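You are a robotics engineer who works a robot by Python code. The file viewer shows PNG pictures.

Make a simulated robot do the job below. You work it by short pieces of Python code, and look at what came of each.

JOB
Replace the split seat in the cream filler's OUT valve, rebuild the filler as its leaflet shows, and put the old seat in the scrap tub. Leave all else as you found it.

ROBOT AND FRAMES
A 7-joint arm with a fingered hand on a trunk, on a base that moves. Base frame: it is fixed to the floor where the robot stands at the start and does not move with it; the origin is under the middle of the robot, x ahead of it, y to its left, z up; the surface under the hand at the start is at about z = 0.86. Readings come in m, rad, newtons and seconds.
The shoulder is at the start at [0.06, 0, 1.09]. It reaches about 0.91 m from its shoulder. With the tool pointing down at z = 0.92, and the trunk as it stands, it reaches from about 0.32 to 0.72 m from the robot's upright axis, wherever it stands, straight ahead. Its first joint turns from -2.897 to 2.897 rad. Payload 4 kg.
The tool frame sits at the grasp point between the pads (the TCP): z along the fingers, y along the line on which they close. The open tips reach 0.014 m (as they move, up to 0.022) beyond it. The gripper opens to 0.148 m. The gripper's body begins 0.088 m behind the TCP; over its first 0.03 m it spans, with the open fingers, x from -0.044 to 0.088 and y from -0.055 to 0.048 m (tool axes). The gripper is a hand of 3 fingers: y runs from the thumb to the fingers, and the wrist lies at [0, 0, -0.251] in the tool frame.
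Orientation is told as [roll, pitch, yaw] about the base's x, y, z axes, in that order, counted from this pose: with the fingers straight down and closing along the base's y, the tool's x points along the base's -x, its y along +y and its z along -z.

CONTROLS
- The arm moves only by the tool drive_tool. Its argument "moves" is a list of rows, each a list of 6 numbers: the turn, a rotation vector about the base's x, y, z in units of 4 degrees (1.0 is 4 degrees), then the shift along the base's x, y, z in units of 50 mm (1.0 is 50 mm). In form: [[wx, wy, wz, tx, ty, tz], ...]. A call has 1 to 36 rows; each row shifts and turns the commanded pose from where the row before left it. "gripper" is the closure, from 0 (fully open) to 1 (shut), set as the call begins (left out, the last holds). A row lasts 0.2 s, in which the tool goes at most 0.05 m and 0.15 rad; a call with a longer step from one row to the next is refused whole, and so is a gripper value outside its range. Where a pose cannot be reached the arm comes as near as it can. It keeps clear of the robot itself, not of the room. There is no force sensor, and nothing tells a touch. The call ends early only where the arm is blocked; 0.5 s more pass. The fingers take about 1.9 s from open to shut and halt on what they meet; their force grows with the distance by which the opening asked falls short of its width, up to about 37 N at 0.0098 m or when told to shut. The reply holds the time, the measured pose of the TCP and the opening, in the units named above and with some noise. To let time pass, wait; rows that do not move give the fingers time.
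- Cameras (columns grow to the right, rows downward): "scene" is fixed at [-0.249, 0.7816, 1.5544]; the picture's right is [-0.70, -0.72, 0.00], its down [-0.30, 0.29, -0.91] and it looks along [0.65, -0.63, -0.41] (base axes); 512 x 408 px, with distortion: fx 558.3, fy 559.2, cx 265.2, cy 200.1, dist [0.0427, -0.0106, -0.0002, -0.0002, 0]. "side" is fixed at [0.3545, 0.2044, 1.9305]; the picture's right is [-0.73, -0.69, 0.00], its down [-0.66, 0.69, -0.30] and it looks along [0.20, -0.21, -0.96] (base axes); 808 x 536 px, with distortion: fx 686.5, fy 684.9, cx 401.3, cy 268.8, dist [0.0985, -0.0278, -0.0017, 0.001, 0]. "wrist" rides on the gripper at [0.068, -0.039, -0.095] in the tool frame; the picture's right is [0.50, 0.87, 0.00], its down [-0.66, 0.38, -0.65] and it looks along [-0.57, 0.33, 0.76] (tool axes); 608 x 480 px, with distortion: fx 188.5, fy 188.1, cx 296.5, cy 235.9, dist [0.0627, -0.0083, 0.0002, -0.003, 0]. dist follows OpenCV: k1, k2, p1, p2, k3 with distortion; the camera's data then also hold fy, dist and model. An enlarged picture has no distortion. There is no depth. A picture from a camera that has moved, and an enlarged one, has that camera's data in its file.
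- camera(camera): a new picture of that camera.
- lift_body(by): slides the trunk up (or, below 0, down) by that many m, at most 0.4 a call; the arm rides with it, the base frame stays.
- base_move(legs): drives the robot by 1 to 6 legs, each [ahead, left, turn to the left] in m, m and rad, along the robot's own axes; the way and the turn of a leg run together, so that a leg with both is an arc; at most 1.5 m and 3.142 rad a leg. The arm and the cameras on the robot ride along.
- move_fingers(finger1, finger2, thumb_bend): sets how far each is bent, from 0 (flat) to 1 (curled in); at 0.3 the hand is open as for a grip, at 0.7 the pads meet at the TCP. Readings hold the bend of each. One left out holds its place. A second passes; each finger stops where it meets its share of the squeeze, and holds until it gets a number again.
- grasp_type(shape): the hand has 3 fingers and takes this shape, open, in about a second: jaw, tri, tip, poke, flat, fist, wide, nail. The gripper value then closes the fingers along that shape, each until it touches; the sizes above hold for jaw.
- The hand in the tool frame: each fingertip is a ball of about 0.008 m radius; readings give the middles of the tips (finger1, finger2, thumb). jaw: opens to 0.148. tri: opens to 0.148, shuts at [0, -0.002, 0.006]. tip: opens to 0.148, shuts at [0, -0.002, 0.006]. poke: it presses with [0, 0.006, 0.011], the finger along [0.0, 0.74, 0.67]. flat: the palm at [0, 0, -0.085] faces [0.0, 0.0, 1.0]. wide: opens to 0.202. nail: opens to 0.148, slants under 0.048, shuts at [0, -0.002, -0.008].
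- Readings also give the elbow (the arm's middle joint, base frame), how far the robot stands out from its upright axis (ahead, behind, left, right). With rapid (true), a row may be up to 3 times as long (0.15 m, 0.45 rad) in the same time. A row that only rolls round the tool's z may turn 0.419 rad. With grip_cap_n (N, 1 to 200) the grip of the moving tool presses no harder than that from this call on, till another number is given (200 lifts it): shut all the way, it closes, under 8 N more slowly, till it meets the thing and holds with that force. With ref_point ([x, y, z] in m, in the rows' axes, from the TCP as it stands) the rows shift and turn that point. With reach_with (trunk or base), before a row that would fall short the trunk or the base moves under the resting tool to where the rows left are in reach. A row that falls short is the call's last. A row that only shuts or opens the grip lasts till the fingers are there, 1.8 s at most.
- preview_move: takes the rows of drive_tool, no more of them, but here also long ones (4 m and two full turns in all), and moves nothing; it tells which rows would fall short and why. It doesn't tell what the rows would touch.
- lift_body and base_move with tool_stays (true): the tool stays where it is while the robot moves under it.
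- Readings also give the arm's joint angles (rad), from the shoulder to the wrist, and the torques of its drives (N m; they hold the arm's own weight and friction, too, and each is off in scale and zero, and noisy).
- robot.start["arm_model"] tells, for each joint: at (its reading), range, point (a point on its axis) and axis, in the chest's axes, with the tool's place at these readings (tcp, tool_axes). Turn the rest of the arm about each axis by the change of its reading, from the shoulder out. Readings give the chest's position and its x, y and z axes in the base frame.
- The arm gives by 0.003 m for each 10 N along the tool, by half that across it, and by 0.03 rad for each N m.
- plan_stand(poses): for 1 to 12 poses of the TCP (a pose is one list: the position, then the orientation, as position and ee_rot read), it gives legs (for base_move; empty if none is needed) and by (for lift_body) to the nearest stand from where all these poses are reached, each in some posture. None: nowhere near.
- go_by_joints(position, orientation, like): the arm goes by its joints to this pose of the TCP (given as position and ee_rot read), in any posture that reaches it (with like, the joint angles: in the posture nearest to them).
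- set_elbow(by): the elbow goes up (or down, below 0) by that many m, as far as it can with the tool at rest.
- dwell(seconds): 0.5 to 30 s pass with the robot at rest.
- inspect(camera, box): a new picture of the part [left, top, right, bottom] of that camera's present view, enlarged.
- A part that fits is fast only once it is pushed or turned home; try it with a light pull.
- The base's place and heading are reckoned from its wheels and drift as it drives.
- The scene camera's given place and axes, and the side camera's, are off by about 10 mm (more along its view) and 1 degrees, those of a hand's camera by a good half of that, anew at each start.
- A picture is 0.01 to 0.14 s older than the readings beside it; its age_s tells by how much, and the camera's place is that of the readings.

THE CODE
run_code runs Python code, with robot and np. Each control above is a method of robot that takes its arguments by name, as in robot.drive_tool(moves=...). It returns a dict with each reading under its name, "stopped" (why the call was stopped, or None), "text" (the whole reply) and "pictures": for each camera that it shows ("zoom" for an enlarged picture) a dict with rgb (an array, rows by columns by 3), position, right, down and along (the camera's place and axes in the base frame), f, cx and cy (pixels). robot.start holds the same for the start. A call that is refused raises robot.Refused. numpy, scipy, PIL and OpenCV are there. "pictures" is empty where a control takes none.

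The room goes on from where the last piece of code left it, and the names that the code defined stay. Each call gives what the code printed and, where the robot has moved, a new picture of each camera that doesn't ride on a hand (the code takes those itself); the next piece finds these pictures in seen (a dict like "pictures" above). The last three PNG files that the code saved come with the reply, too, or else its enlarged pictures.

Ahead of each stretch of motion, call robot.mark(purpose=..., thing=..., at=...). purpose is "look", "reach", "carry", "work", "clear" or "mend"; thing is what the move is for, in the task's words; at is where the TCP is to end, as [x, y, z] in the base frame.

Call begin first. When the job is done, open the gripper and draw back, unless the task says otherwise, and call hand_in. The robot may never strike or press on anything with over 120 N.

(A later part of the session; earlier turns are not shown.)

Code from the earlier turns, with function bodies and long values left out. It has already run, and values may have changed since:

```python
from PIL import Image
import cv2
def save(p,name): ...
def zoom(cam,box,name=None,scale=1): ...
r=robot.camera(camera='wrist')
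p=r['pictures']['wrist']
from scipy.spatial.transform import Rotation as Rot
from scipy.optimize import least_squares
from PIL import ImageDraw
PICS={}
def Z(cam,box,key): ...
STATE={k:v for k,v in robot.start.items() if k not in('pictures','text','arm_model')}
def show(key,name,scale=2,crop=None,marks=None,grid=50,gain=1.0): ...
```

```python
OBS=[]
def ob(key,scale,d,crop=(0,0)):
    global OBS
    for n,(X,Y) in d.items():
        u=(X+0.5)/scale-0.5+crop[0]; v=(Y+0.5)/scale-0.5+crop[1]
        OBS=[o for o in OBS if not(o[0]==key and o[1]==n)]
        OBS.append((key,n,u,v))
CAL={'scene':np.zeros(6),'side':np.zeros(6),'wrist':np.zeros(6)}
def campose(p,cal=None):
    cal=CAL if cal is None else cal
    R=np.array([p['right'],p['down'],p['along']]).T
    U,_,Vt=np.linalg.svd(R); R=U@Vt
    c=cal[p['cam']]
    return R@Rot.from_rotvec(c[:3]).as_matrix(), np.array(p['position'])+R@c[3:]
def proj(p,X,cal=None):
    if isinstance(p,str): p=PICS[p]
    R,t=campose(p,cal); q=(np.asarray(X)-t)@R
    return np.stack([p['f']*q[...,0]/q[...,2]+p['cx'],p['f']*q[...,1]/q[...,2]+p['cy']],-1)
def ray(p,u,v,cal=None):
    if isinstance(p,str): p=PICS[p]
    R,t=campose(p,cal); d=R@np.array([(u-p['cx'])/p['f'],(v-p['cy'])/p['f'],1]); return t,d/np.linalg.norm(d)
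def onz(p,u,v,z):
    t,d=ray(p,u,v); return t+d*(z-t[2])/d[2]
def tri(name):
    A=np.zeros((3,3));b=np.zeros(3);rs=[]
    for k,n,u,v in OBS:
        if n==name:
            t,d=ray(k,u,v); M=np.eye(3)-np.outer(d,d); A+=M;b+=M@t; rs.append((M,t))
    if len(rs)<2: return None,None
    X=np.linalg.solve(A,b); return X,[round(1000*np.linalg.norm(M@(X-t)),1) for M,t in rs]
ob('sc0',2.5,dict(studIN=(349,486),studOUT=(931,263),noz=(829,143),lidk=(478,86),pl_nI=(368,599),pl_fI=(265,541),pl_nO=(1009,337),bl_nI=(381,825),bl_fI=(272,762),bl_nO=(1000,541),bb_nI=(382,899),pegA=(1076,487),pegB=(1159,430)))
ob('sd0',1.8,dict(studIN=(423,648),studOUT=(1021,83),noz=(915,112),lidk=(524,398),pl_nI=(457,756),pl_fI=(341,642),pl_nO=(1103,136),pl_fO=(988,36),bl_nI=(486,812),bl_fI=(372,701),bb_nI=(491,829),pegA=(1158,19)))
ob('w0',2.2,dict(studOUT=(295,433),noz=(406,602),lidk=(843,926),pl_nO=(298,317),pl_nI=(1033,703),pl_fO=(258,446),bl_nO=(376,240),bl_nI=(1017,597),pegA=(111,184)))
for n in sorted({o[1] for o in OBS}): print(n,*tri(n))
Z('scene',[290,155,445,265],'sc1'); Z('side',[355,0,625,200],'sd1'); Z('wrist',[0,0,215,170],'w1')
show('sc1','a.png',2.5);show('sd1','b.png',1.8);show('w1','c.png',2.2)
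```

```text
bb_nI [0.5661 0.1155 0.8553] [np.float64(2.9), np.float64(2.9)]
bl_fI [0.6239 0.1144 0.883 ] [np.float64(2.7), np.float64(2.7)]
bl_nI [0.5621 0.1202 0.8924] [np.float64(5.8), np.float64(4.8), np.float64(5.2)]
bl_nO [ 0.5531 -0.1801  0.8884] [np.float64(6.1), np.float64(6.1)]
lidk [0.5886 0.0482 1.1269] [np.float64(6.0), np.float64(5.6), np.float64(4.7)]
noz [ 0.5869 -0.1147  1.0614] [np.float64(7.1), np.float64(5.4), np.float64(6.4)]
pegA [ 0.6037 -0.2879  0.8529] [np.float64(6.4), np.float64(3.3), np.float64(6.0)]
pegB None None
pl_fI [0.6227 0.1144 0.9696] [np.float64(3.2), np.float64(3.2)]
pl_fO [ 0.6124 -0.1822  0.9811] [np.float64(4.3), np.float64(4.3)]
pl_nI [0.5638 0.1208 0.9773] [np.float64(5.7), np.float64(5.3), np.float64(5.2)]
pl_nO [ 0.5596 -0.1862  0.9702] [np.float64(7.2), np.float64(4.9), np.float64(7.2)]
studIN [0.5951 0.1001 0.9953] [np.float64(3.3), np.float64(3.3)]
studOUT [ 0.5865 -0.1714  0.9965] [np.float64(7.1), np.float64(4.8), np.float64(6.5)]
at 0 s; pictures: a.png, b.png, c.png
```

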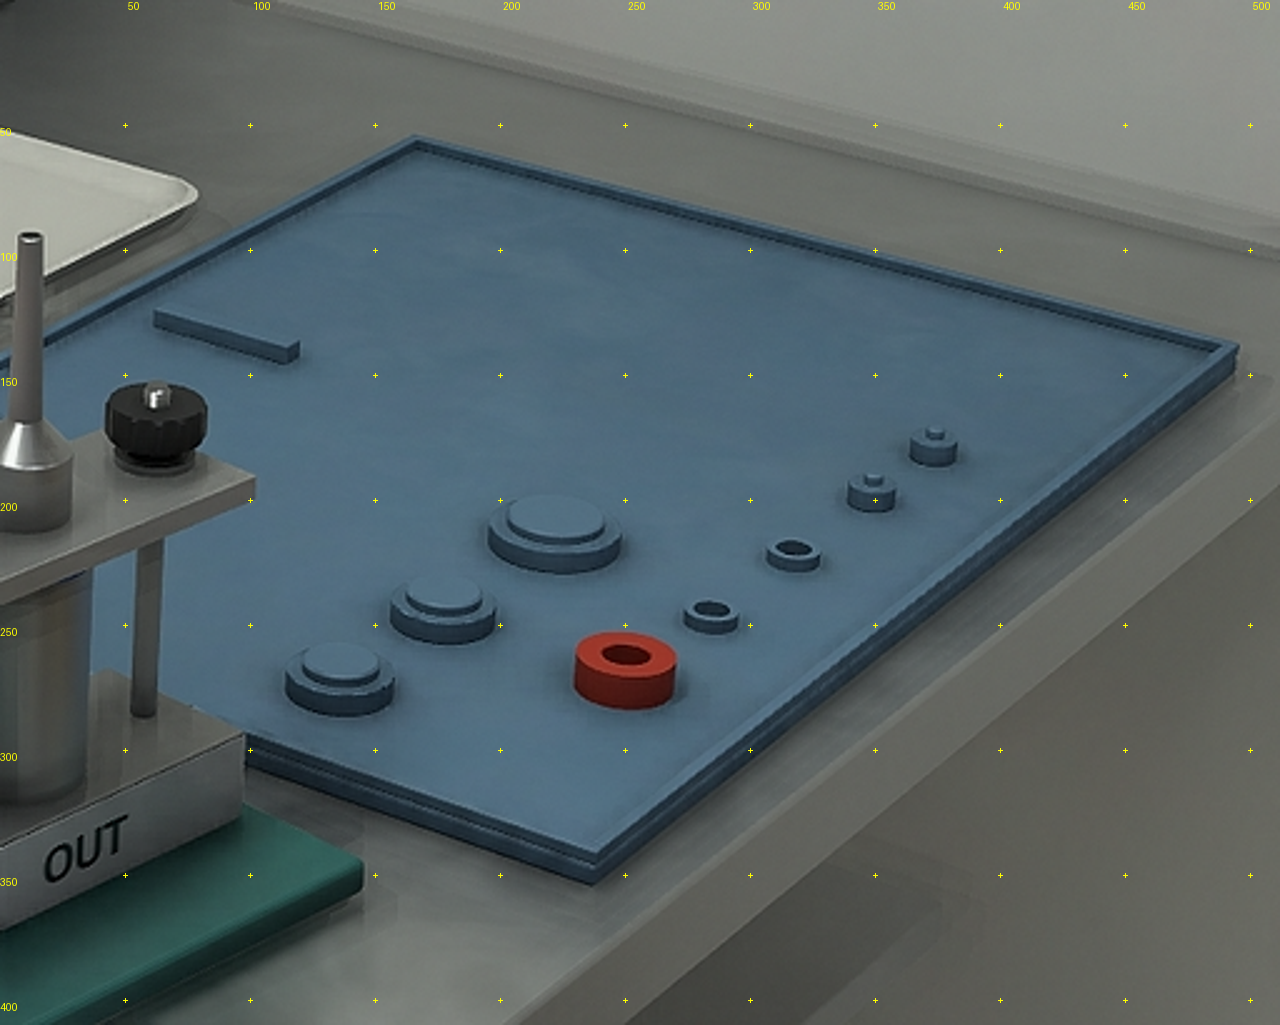

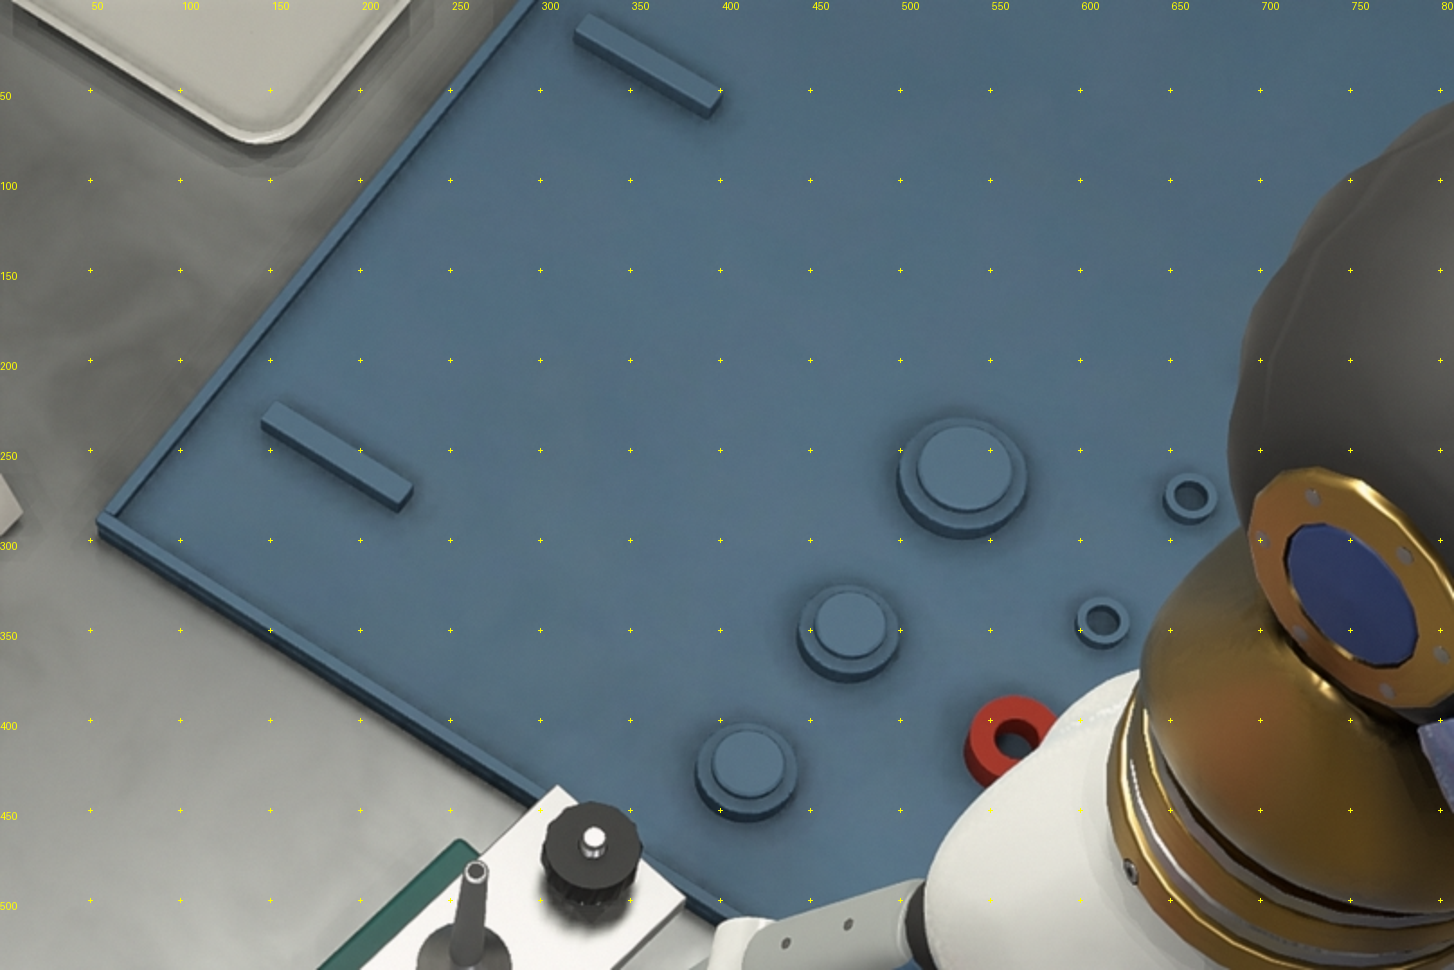

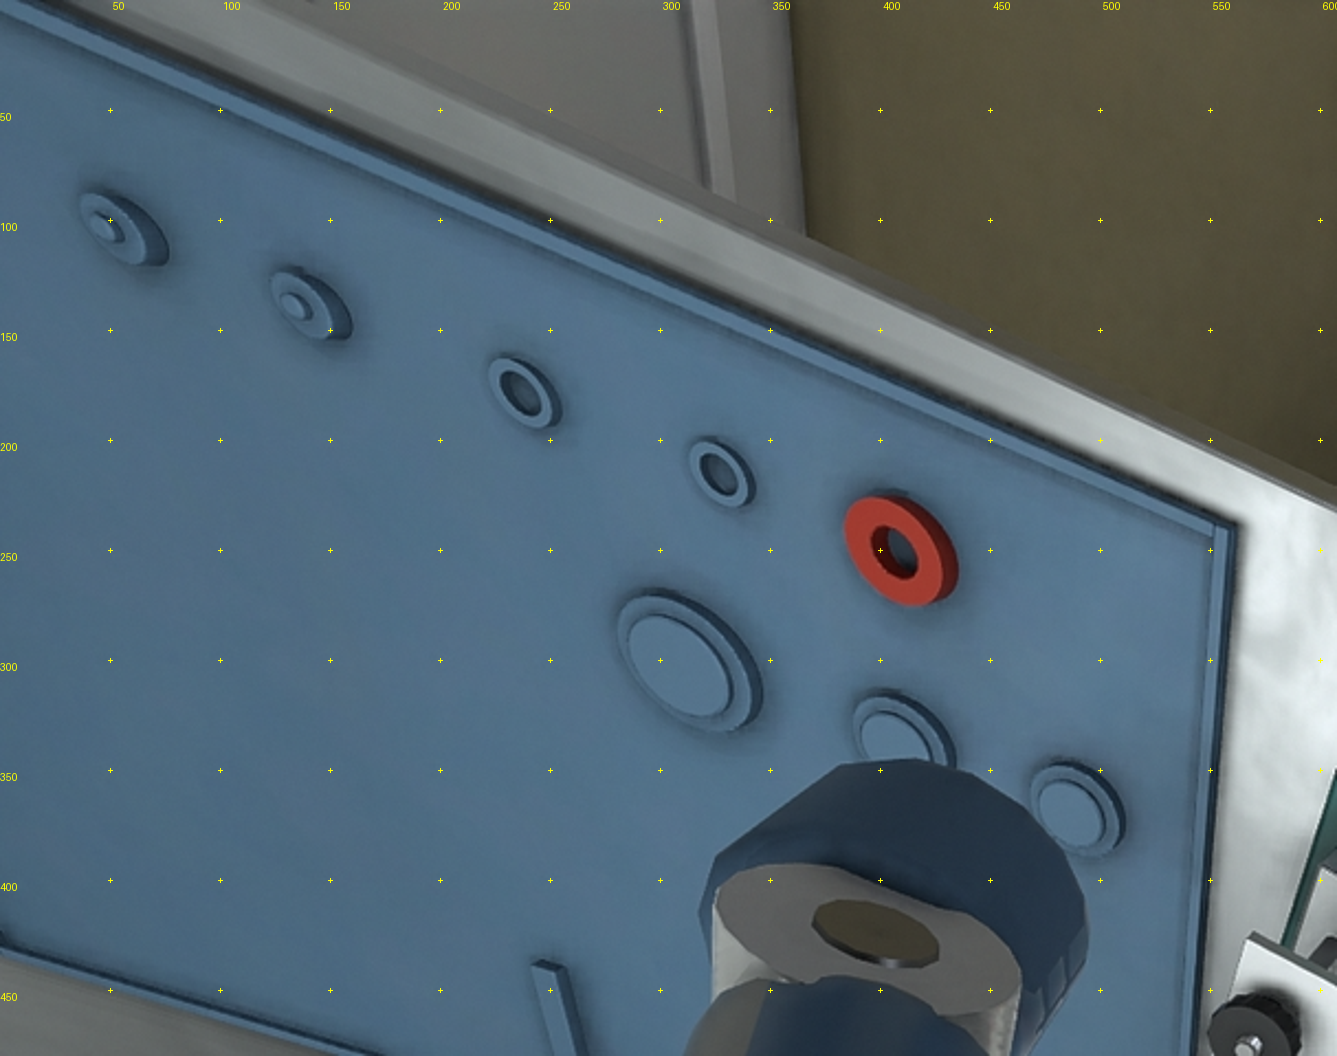

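```python
ob('sc1',2.5,dict(pegA=(340,661),pegB=(443,593),pegC=(555,516),seat=(625,655),cupA=(711,609),cupB=(793,548),pinA=(873,477),pinB=(935,430),mat_nI=(597,853),studOUT=(157,385),noz=(30,235),pl_nO=(255,480),bl_nO=(245,734)))
ob('sd1',1.8,dict(pegA=(748,763),pegB=(850,623),pegC=(964,467),seat=(1013,738),cupA=(1103,620),cupB=(1191,495),studOUT=(594,837),noz=(475,871),pl_fO=(557,785),pl_nO=(686,899),mat_fI=(96,519)))
ob('w1',2.2,dict(pegA=(1070,814),pegC=(678,666),seat=(894,551),cupA=(719,473),cupB=(521,393),pinA=(292,306),pinB=(103,226),mat_nI=(1231,525)))
ob('w0',2.2,dict(mat_fI=(217,692)))
Z('scene',[290,15,400,103],'sc2'); Z('side',[445,160,665,345],'sd2'); Z('wrist',[85,115,540,400],'w2')
show('sc2','a.png',2.5);show('sd2','b.png',1.8);show('w2','c.png',2.4)
```

```text
at 0 s; pictures: a.png, b.png, c.png
```

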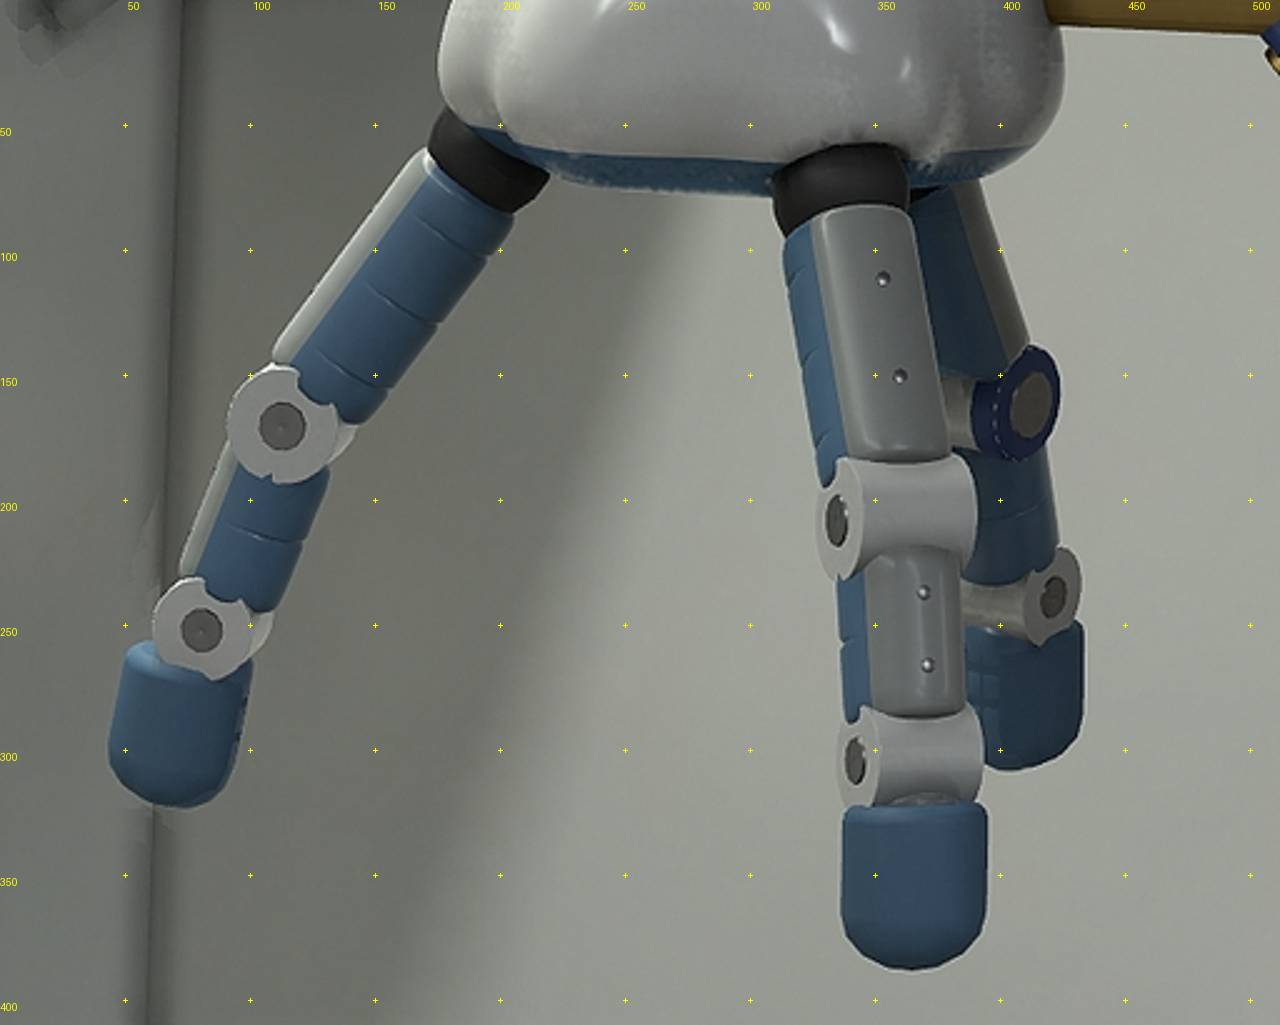

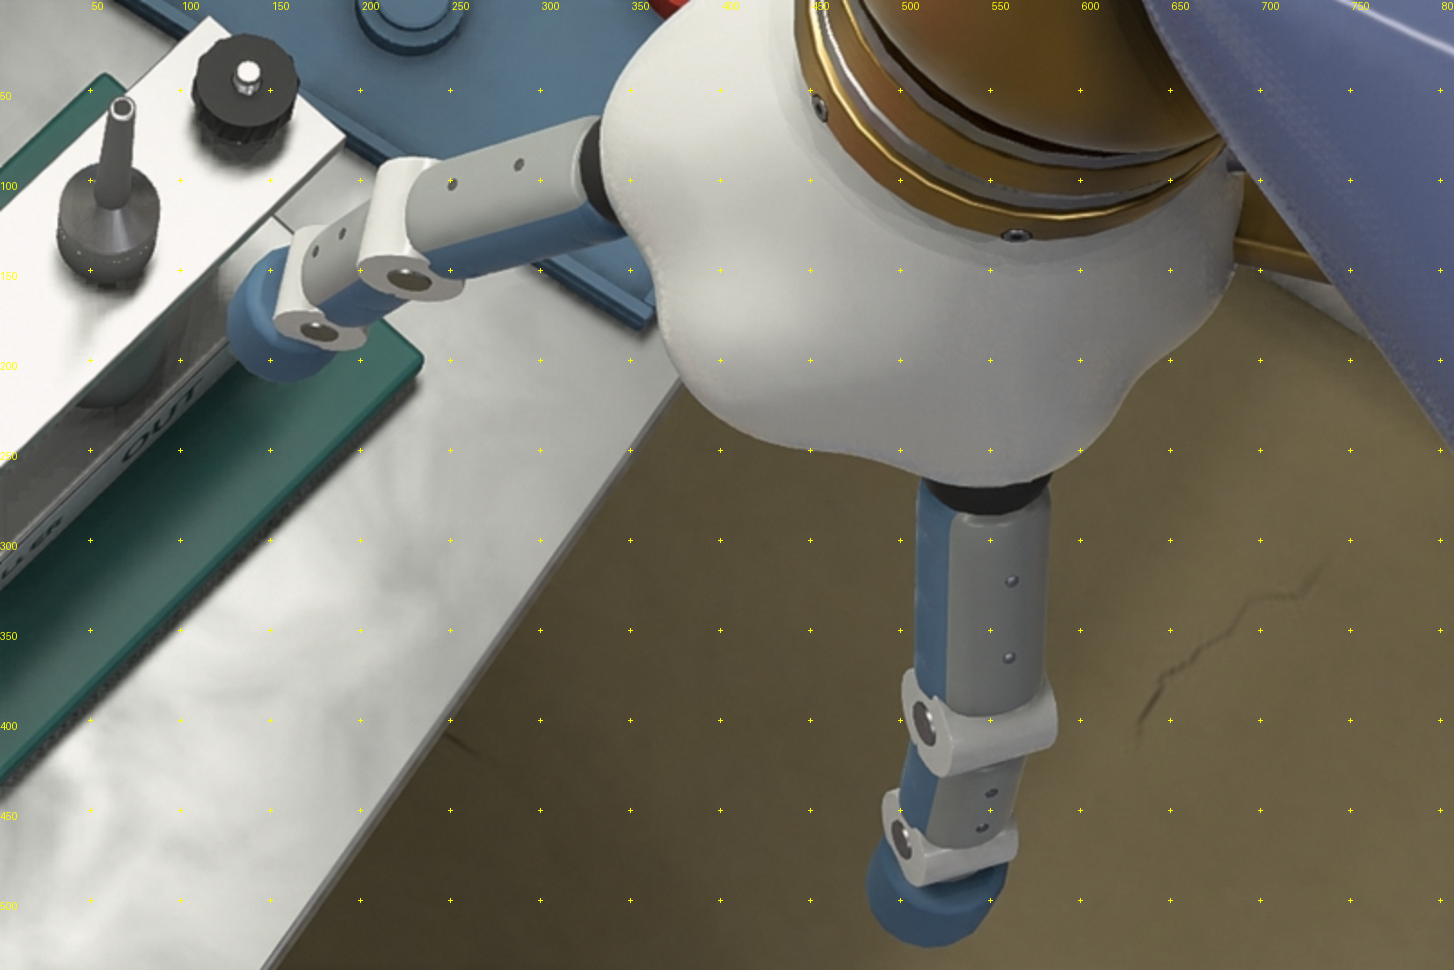

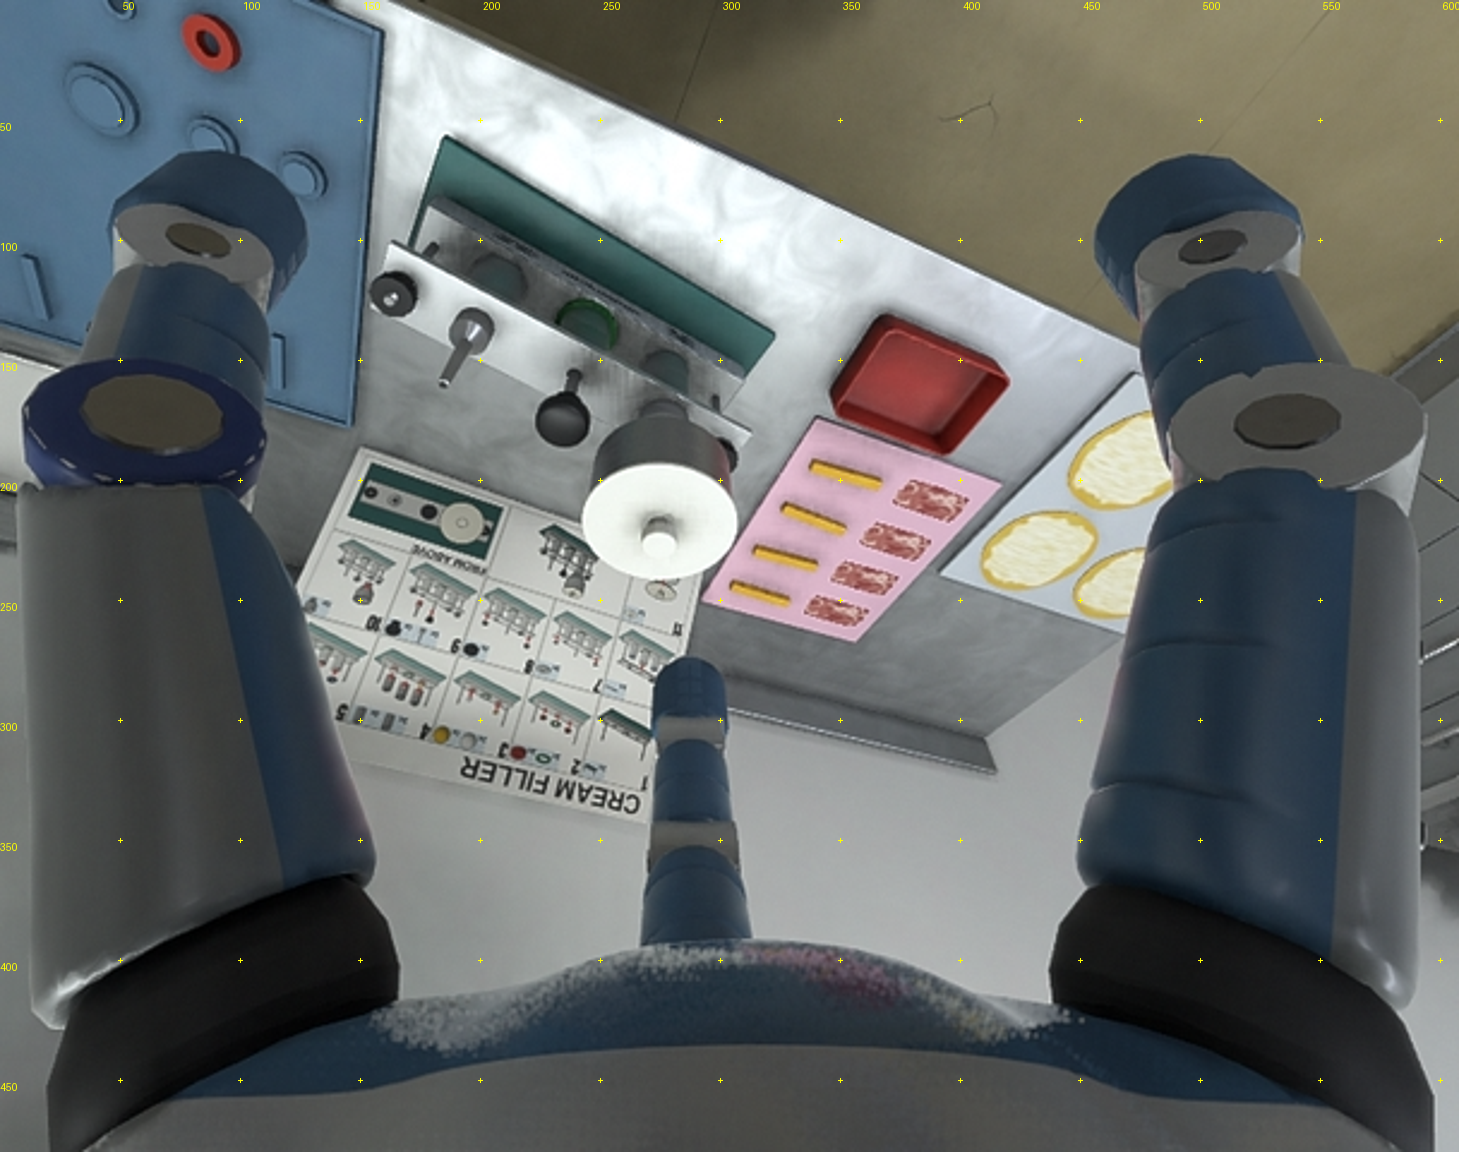

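```python
Z('scene',[0,235,235,385],'sc3'); Z('side',[10,260,365,530],'sd3'); Z('wrist',[290,170,420,290],'w3')
show('sc3','a.png',2.5);show('sd3','b.png',1.8);show('w3','c.png',2.2)
```

```text
at 0 s; pictures: a.png, b.png, c.png
```

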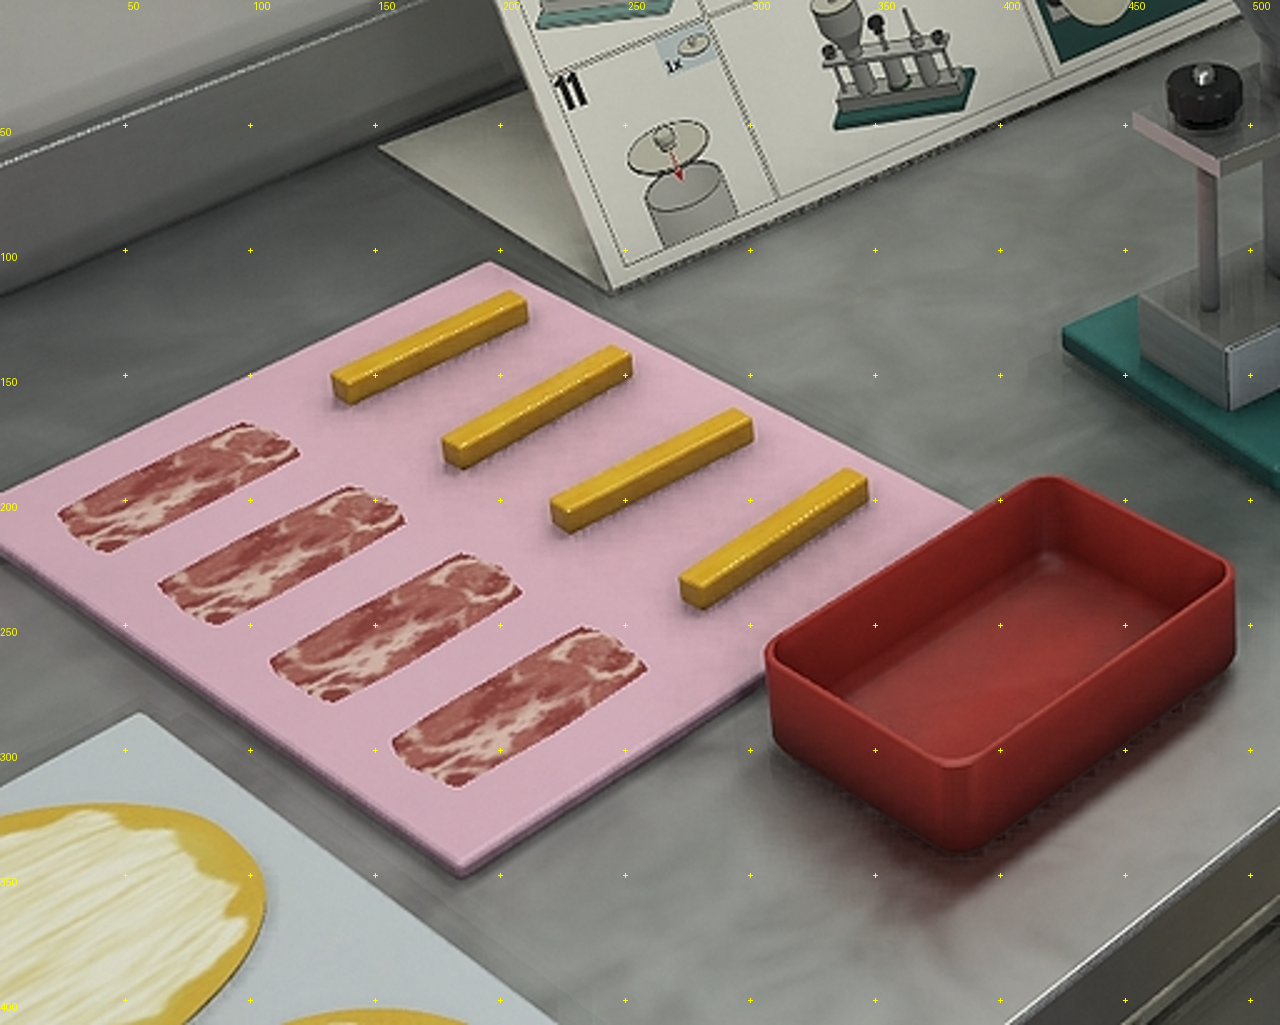

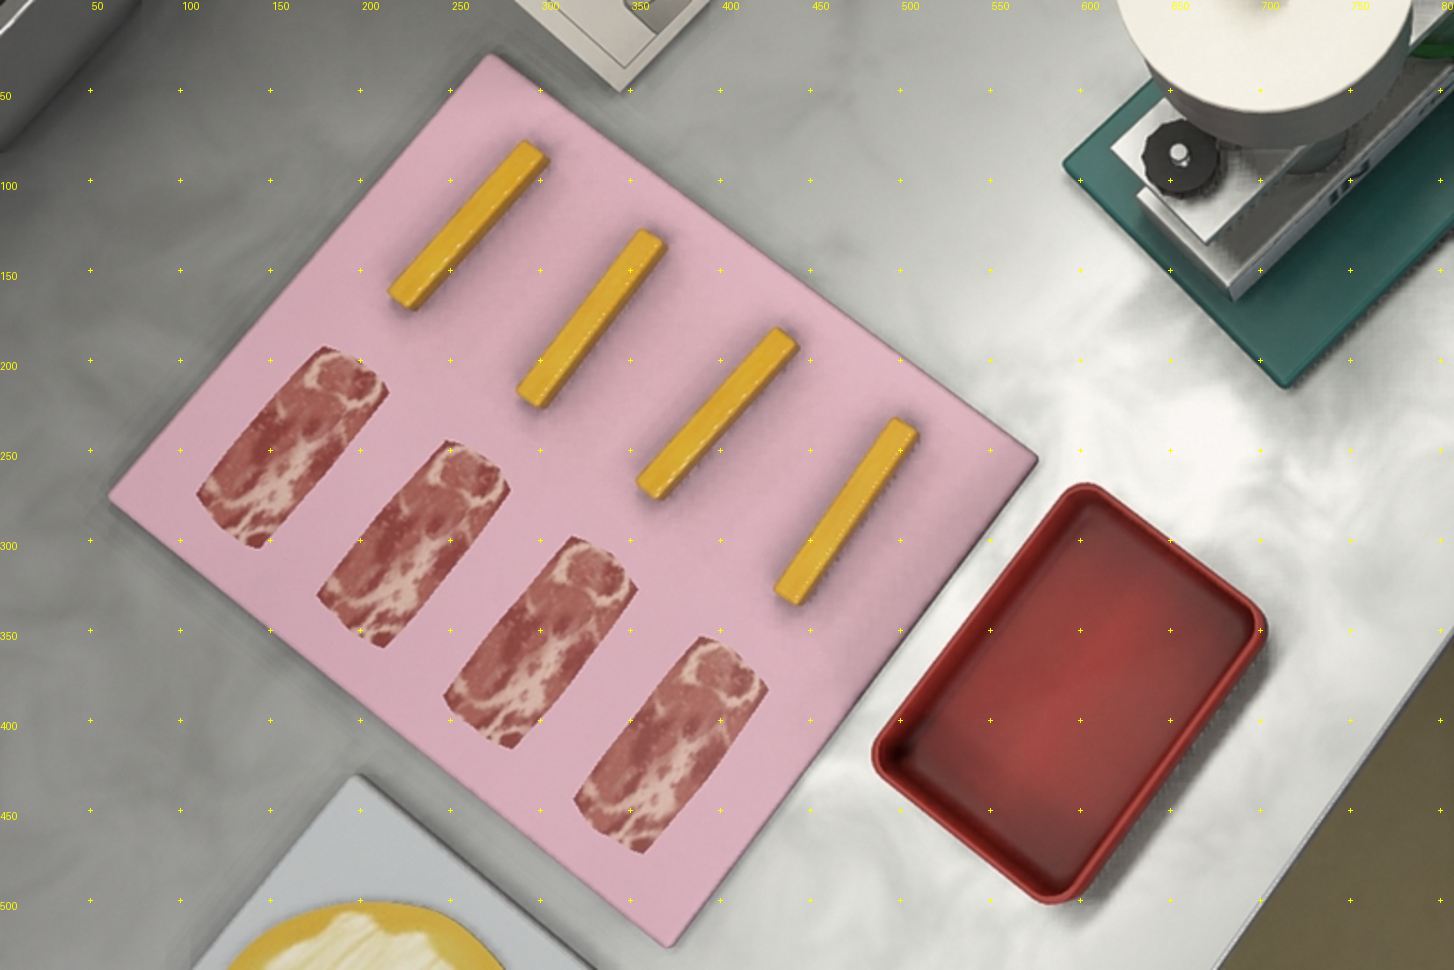

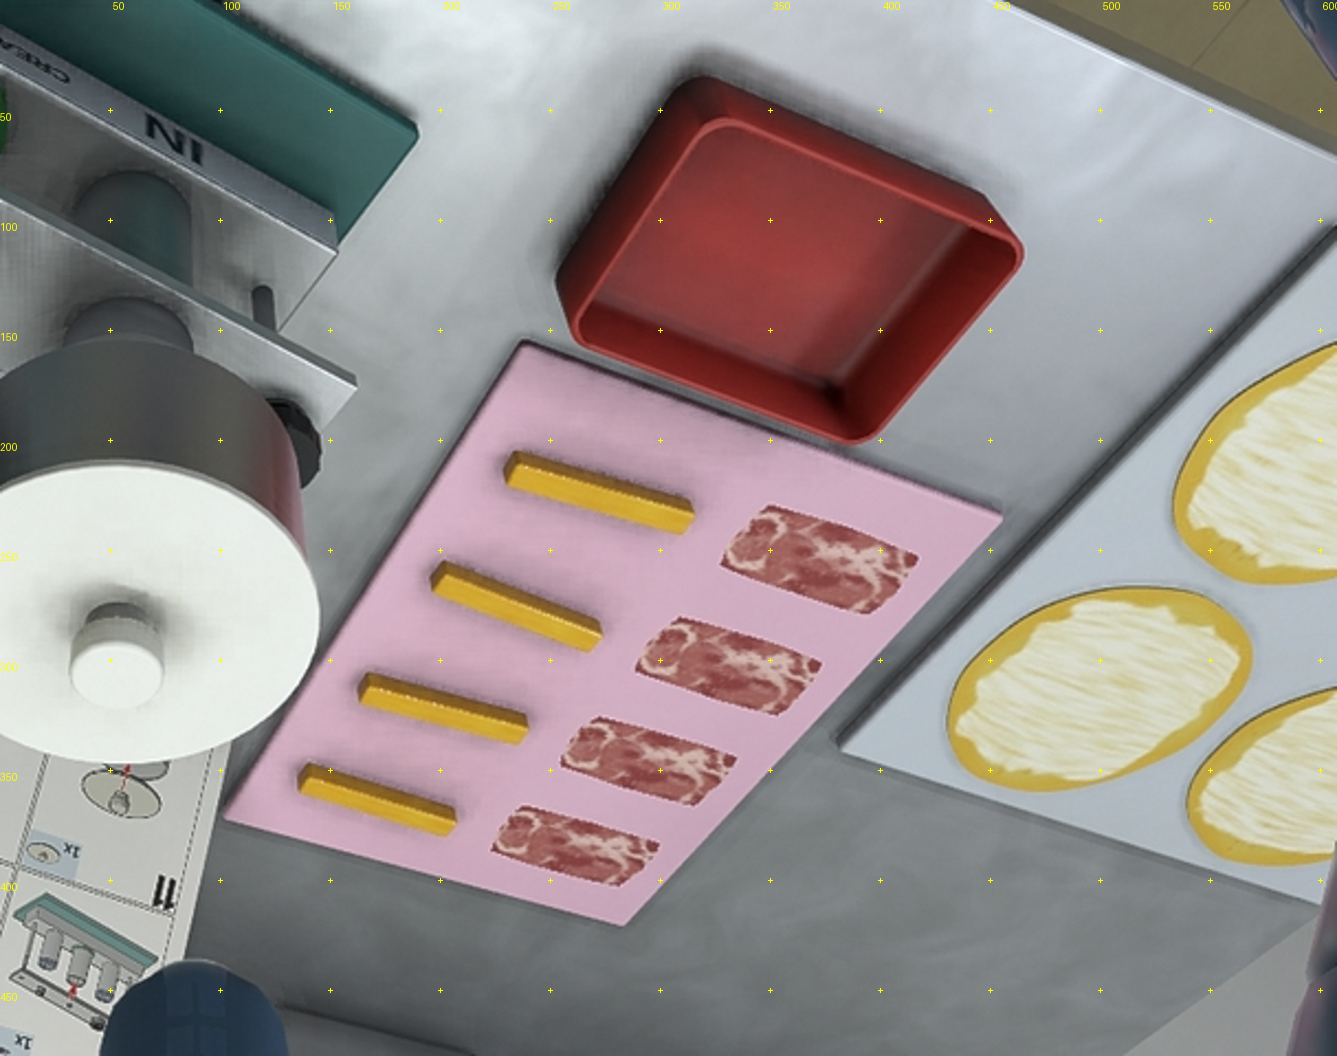

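```python
ob('sc3',2.5,dict(pk_fR=(490,260),pk_nL=(462,866),gy=(140,712),leafBL=(612,289),leafBLi=(624,267),studIN=(1204,67),pl_fI=(1133,114),pl_nI=(1219,165)))
ob('sd3',1.8,dict(pk_fR=(491,53),pk_nL=(668,948),pk_nR=(1039,459),pk_fL=(108,495),gy=(355,774),leafBL=(620,92),leafBLi=(625,68),studIN=(1179,152),pl_fI=(1110,148),pl_nI=(1206,241)))
ob('w3',2.2,dict(pk_fR=(224,819),pk_nL=(1003,519),pk_nR=(524,344),pk_fL=(624,926),gy=(838,749),lidk=(116,673),pl_nI=(357,387),bl_nI=(338,252)))
# hand features: name H:finger:feature:side
ob('sc2',2.5,{'H:2:J2:-1':(282,426),'H:2:J3:-1':(201,630),'H:1:J2:1':(836,520),'H:1:J3:1':(855,759),'H:3:J3:1':(1053,597),'H:3:JT:1':(1032,404),
  'H:1:S1:0':(883,279),'H:1:S2:0':(900,376),'H:1:S3:0':(923,592),'H:1:S4:0':(928,664)})
ob('sd2',1.8,{'H:2:J2:-1':(409,279),'H:2:J3:-1':(319,332),'H:1:J2:1':(924,723),'H:1:J3:1':(901,839),
  'H:1:S1:0':(1012,581),'H:1:S2:0':(1009,658),'H:1:S3:0':(992,793),'H:1:S4:0':(982,828),
  'H:2:S1:0':(519,165),'H:2:S2:0':(452,184),'H:2:S3:0':(342,233),'H:2:S4:0':(315,251)})
ob('w2',2.4,{'H:3:J3:1':(197,239),'H:3:JT:1':(151,411),'H:1:J3:-1':(1213,245),'H:1:J2:-1':(1288,420)})
R0=np.diag([-1.,1,-1])
def toolR(e): return Rot.from_euler('xyz',e).as_matrix()@R0
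HP0=dict(J2=[0.066,-0.04,0.011],J3=[0.079,-0.012,0.01],S1=[0.055,-0.07],S2=[0.064,-0.058],S3=[0.078,-0.032],S4=[0.083,-0.023],JT=[0.013])
def handpt(name,HP,st):
    _,f,ft,s=name.split(':'); a=np.radians({'1':30,'2':150,'3':270}[f]); s=int(s)
    if ft=='JT': r,z=HP['J2'][:2]; w=HP['JT'][0]
    else: r,z=HP[ft][:2]; w=HP[ft][2] if s else 0
    q=np.array([r*np.cos(a)-s*w*np.sin(a),r*np.sin(a)+s*w*np.cos(a),z])
    return np.array(st['position'])+toolR(st['ee_rot'])@q
PT={}
HP=dict(HP0)
def BA(extra=None,verbose=True):
    global CAL,PT,HP
    names=[n for n in sorted({o[1] for o in OBS}) if not n.startswith('H:') and tri(n)[0] is not None]
    X0=np.array([tri(n)[0] for n in names])
    hk=list(HP0); hl=np.cumsum([0]+[len(HP0[k]) for k in hk])
    x0=np.concatenate([CAL['scene'],CAL['side'],CAL['wrist'],np.concatenate([HP[k] for k in hk]),X0.ravel()])
    use=[o for o in OBS if o[1] in names or o[1].startswith('H:')]
    def unpack(x):
        cal={'scene':x[:6],'side':x[6:12],'wrist':x[12:18]}
        hp={k:x[18+hl[i]:18+hl[i+1]] for i,k in enumerate(hk)}
        return cal,hp,dict(zip(names,x[18+hl[-1]:].reshape(-1,3)))
    def res(x):
        cal,hp,P=unpack(x); out=[]; cp={}
        for k,n,u,v in use:
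            p=PICS[k]
            if k not in cp: cp[k]=campose(p,cal)
            R,t=cp[k]
            X=handpt(n,hp,p['state']) if n.startswith('H:') else P[n]
            q=(X-t)@R
            e=np.array([p['f']*q[0]/q[2]+p['cx']-u,p['f']*q[1]/q[2]+p['cy']-v])
            sg=0.7
            if n.startswith('H:'): sg=np.hypot(0.7,0.0002*p['f']/q[2])
            elif p['cam']=='wrist': sg=np.hypot(0.7,0.001*p['f'])
            out+=list(e/sg)
        out+=list(cal['scene']/np.array([.012]*3+[.007,.007,.015]))+list(cal['side']/np.array([.012]*3+[.007,.007,.015]))+list(cal['wrist']/np.array([.007]*3+[.004,.004,.008]))
        for a,b in [('studIN','studOUT'),('pl_nI','pl_nO'),('pl_fI','pl_fO'),('pl_nI','pl_fI'),('bl_nI','bl_nO'),('pegA','pegB'),('cupA','cupB'),('pinA','pinB'),('pk_fR','pk_nL'),('pk_nR','pk_fL'),('mat_nI','mat_fI')]:
            if a in P and b in P: out.append((P[a][2]-P[b][2])/0.0003)
        if extra: out+=list(extra(cal,hp,P))
        return np.array(out)
    s=least_squares(res,x0,x_scale=0.001,loss='soft_l1',f_scale=2)
    CAL,HP,PT=unpack(s.x)
    r=res(s.x); cov=np.linalg.inv(s.jac.T@s.jac); sd=np.sqrt(np.diag(cov))
    if verbose:
        for i,c in enumerate(['scene','side','wrist']): print(c,CAL[c],sd[6*i:6*i+6])
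        print(HP)
        for i,n in enumerate(names): print(n,PT[n],sd[18+hl[-1]+3*i:21+hl[-1]+3*i])
        print('rms',np.sqrt(np.mean(r**2)))
        for i,o in enumerate(use):
            if np.hypot(*r[2*i:2*i+2])>2.5: print('  big',o[:2],r[2*i:2*i+2])
BA()
st=STATE
tips=[np.array(st['position'])+toolR(st['ee_rot'])@np.array(t) for t in st['fingertips']]
def sph(p,c,r):
    if isinstance(p,str): p=PICS[p]
    R,t=campose(p); d=np.asarray(c)-t; d/=np.linalg.norm(d); a=np.cross(d,[0.3,0.5,.1]); a/=np.linalg.norm(a); b=np.cross(d,a)
    th=np.linspace(0,2*np.pi,60)[:,None]; return proj(p,c+r*(np.cos(th)*a+np.sin(th)*b))
show('sc2','a.png',2.5,marks=[sph('sc2',t,0.008) for t in tips])
```

```text
scene [ 0.007  -0.0054 -0.0134 -0.0021  0.002   0.0066] [0.0016 0.0014 0.0013 0.0021 0.0049 0.0114]
side [ 0.0027  0.0015 -0.0071 -0.0026  0.0088  0.0015] [0.002  0.0015 0.0012 0.0018 0.0018 0.0078]
wrist [ 0.003   0.0028 -0.0064 -0.0022  0.0022 -0.0009] [0.0016 0.0017 0.0017 0.0003 0.0028 0.0034]
{'J2': array([ 0.0674, -0.046 ,  0.0091]), 'J3': array([ 0.0793, -0.0138,  0.0085]), 'S1': array([ 0.0563, -0.0783]), 'S2': array([ 0.065 , -0.0659]), 'S3': array([ 0.0797, -0.0377]), 'S4': array([ 0.0832, -0.028 ]), 'JT': array([0.0095])}
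bb_nI [0.5608 0.1232 0.8692] [0.0021 0.0021 0.0072]
bl_fI [0.6178 0.1226 0.896 ] [0.0027 0.0021 0.007 ]
bl_nI [0.5609 0.1227 0.8974] [0.0021 0.0021 0.0069]
bl_nO [ 0.5564 -0.1779  0.8974] [0.0021 0.0019 0.0069]
cupA [ 0.5495 -0.409   0.8647] [0.0022 0.0044 0.0073]
cupB [ 0.559  -0.469   0.8647] [0.0024 0.0051 0.0073]
gy [0.683  0.511  0.8594] [0.0034 0.0063 0.0073]
leafBL [0.8289 0.2461 0.8563] [0.005  0.0034 0.0074]
leafBLi [0.8334 0.2371 0.8617] [0.0051 0.0033 0.0074]
lidk [0.5893 0.0529 1.1294] [0.0023 0.0012 0.0052]
mat_fI [ 0.8327 -0.1913  0.8648] [0.0052 0.0021 0.0072]
mat_nI [ 0.4721 -0.2461  0.8648] [0.0015 0.0026 0.0072]
noz [ 0.5869 -0.109   1.0683] [0.0023 0.0011 0.0056]
pegA [ 0.6014 -0.2782  0.8696] [0.0026 0.0029 0.0072]
pegB [ 0.6117 -0.3436  0.8695] [0.0028 0.0037 0.0072]
pegC [ 0.623  -0.4183  0.8706] [0.003  0.0045 0.0073]
pinA [ 0.5683 -0.5291  0.8703] [0.0027 0.006  0.0074]
pinB [ 0.5756 -0.5788  0.8703] [0.0028 0.0066 0.0074]
pk_fL [0.8482 0.5127 0.8578] [0.0053 0.0063 0.0074]
pk_fR [0.8836 0.2743 0.8582] [0.0056 0.0037 0.0073]
pk_nL [0.5392 0.4661 0.8581] [0.0019 0.0058 0.0073]
pk_nR [0.5747 0.228  0.8578] [0.0023 0.0032 0.0074]
pl_fI [0.6171 0.1233 0.9807] [0.0026 0.002  0.0062]
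pl_fO [ 0.6125 -0.1803  0.9807] [0.0026 0.0018 0.0062]
pl_nI [0.5633 0.1237 0.9806] [0.002  0.002  0.0062]
pl_nO [ 0.5587 -0.1795  0.9806] [0.0021 0.0018 0.0062]
seat [ 0.5411 -0.3492  0.8707] [0.0021 0.0037 0.0072]
studIN [0.59   0.1089 1.0063] [0.0023 0.0019 0.006 ]
studOUT [ 0.5859 -0.1648  1.0063] [0.0023 0.0016 0.006 ]
rms 0.4744068826173392
at 0 s; pictures: a.png
```

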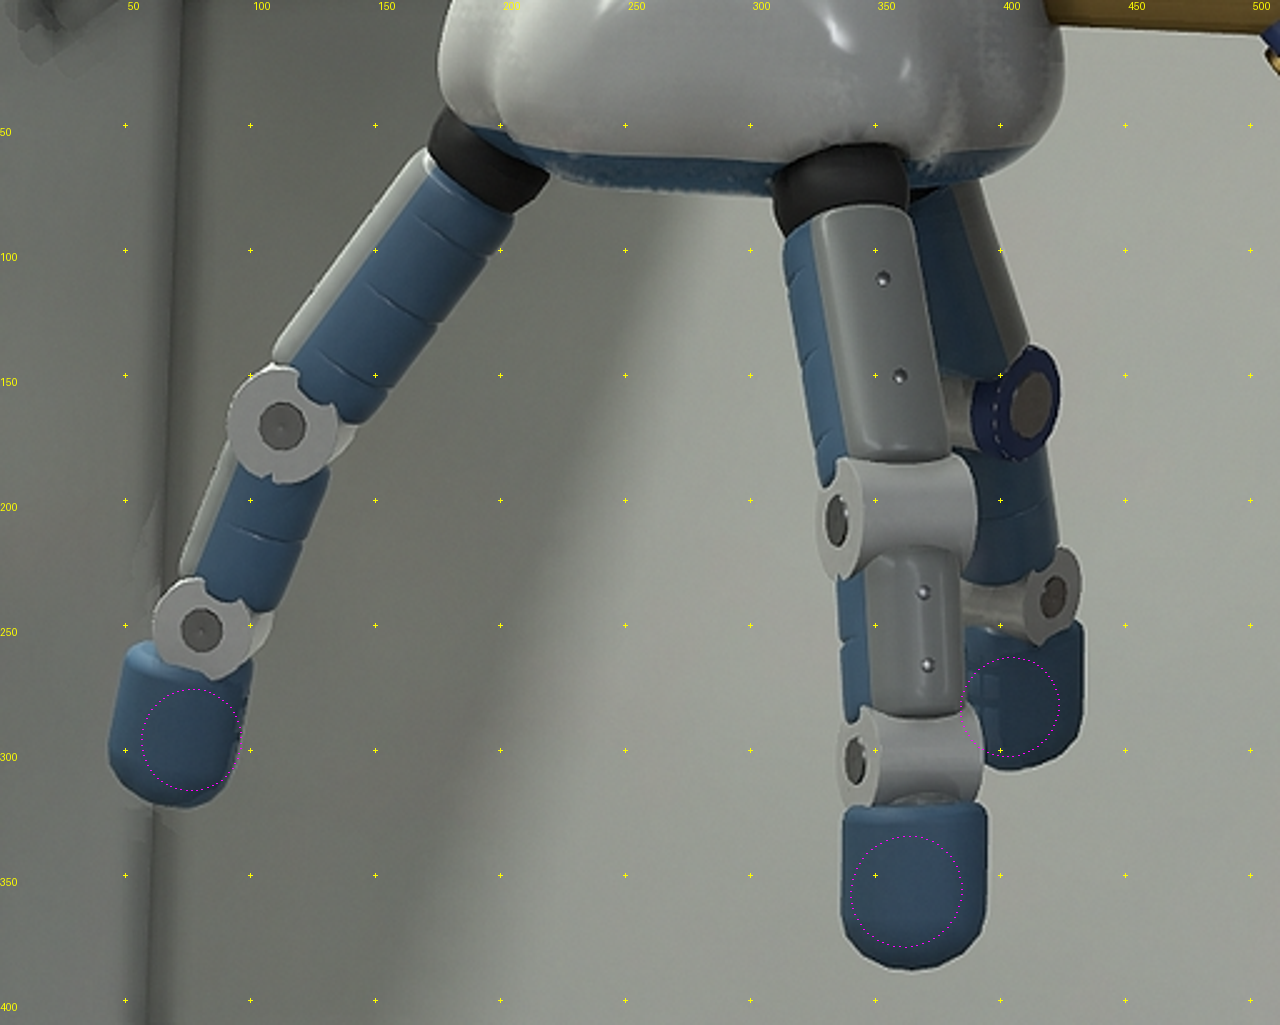

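```python
def camnow(cam):
    if cam!='wrist':
        p=dict(robot.start['pictures'][cam])
    else:
        p=dict(robot.camera(camera='wrist')['pictures']['wrist'])
    p['cam']=cam; return p
def projraw(p,X):
    R,t=campose(p); q=(np.asarray(X)-t)@R; x=q[0]/q[2]; y=q[1]/q[2]
    k1,k2,p1,p2,k3=p['dist']; r2=x*x+y*y; s=1+k1*r2+k2*r2*r2
    return np.array([p['f']*(x*s+2*p1*x*y+p2*(r2+2*x*x))+p['cx'],p['fy']*(y*s+p1*(r2+2*y*y)+2*p2*x*y)+p['cy']])
def ZP(cam,X,key,mag=6):
    p=camnow(cam); H,W=p['rgb'].shape[:2]; u,v=projraw(p,X); w=W/mag/2; h=H/mag/2
    u=np.clip(u,w,W-w); v=np.clip(v,h,H-h)
    return Z(cam,[u-w,v-h,u+w,v+h],key)
def warp(key,O,U,V,ur,vr,ppm=10):
    # picture on the plane O+u*U+v*V, u right, v up (mm)
    p=PICS[key]; us=np.arange(ur[0],ur[1],1/ppm)/1000; vs=np.arange(vr[1],vr[0],-1/ppm)/1000
    X=np.asarray(O)+us[None,:,None]*np.asarray(U)+vs[:,None,None]*np.asarray(V)
    m=proj(p,X).astype(np.float32)
    return cv2.remap(p['rgb'],m[...,0],m[...,1],cv2.INTER_CUBIC)
def gridim(a,ur,vr,ppm,step=5,gain=1.0,v0=0,u0=0):
    if gain!=1.0: a=(255*np.clip((a/255.)**(1/gain),0,1)).astype(np.uint8)
    im=Image.fromarray(a); d=ImageDraw.Draw(im)
    for u in range(int(np.ceil(ur[0]/step))*step,int(ur[1])+1,step):
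        X=(u-ur[0])*ppm; d.text((X+2,0),str(u+u0),fill=(255,255,0))
        for v in range(int(np.ceil(vr[0]/step))*step,int(vr[1])+1,step):
            Y=(vr[1]-v)*ppm; c=(255,0,255) if u==0 else (255,255,0); d.line((X-2,Y,X+2,Y),fill=c); d.line((X,Y-2,X,Y+2),fill=c)
    for v in range(int(np.ceil(vr[0]/step))*step,int(vr[1])+1,step):
        d.text((0,(vr[1]-v)*ppm-5),str(v+v0),fill=(255,255,0))
    return im
def profile(key,xy,ur,vr,ppm=10,step=5,gain=1.3):
    R,t=campose(PICS[key]); d=np.array([xy[0]-t[0],xy[1]-t[1],0]); d/=np.linalg.norm(d); U=np.array([d[1],-d[0],0])
    return gridim(warp(key,[xy[0],xy[1],0],U,[0,0,1],ur,vr,ppm),ur,vr,ppm,step,gain)
def topv(key,X,rad=25,ppm=12,step=5,gain=1.2):
    # seen from above: up = +x, right = -y
    return gridim(warp(key,X,[0,-1,0],[1,0,0],(-rad,rad),(-rad,rad),ppm),(-rad,rad),(-rad,rad),ppm,step,gain)
def hcat(ims,name):
    W=sum(i.width+6 for i in ims); H=max(i.height for i in ims); o=Image.new('RGB',(W,H)); x=0
    for i in ims: o.paste(i,(x,0)); x+=i.width+6
    o.save(name)
mid=(PT['studIN']+PT['studOUT'])/2
ZP('scene',[*PT['lidk'][:2],1.055],'t1',3.6); ZP('scene',[*mid[:2],1.01],'t2'); ZP('scene',[*PT['noz'][:2],1.02],'t3'); ZP('scene',PT['studIN'],'t4'); ZP('scene',PT['studOUT'],'t5')
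hcat([profile('t1',PT['lidk'],(-65,65),(965,1140),6,10)],'a.png')
hcat([profile('t2',mid,(-30,30),(970,1075),10),profile('t3',PT['noz'],(-30,30),(970,1075),10)],'b.png')
hcat([profile('t4',PT['studIN'],(-25,25),(970,1015),14),profile('t5',PT['studOUT'],(-25,25),(970,1015),14)],'c.png')
s=1.8
for n,q in dict(bar1a=(270,413),bar1b=(404,494),bar2a=(582,24),bar2b=(715,101)).items(): print(n,onz('sd1',q[0]/s,q[1]/s,0.867))
for q in [(945,965),(1380,345)]: print('edge',onz('sd0',q[0]/s,q[1]/s,0.854))
print('tub',onz('sd3',1070/s,693/s,0.895))
print('matfar',onz('sc1',415/2.5,134/2.5,0.865),onz('sc1',1239/2.5,345/2.5,0.865))
```

```text
bar1a [ 0.8171 -0.2641  0.867 ]
bar1b [ 0.76   -0.2736  0.867 ]
bar2a [ 0.8485 -0.4642  0.867 ]
bar2b [ 0.7903 -0.4734  0.867 ]
edge [0.413  0.0448 0.854 ]
edge [ 0.4537 -0.2411  0.854 ]
tub [0.4897 0.283  0.895 ]
matfar [ 0.9078 -0.6895  0.865 ] [ 0.5489 -0.7442  0.865 ]
at 0 s; pictures: a.png, b.png, c.png
```

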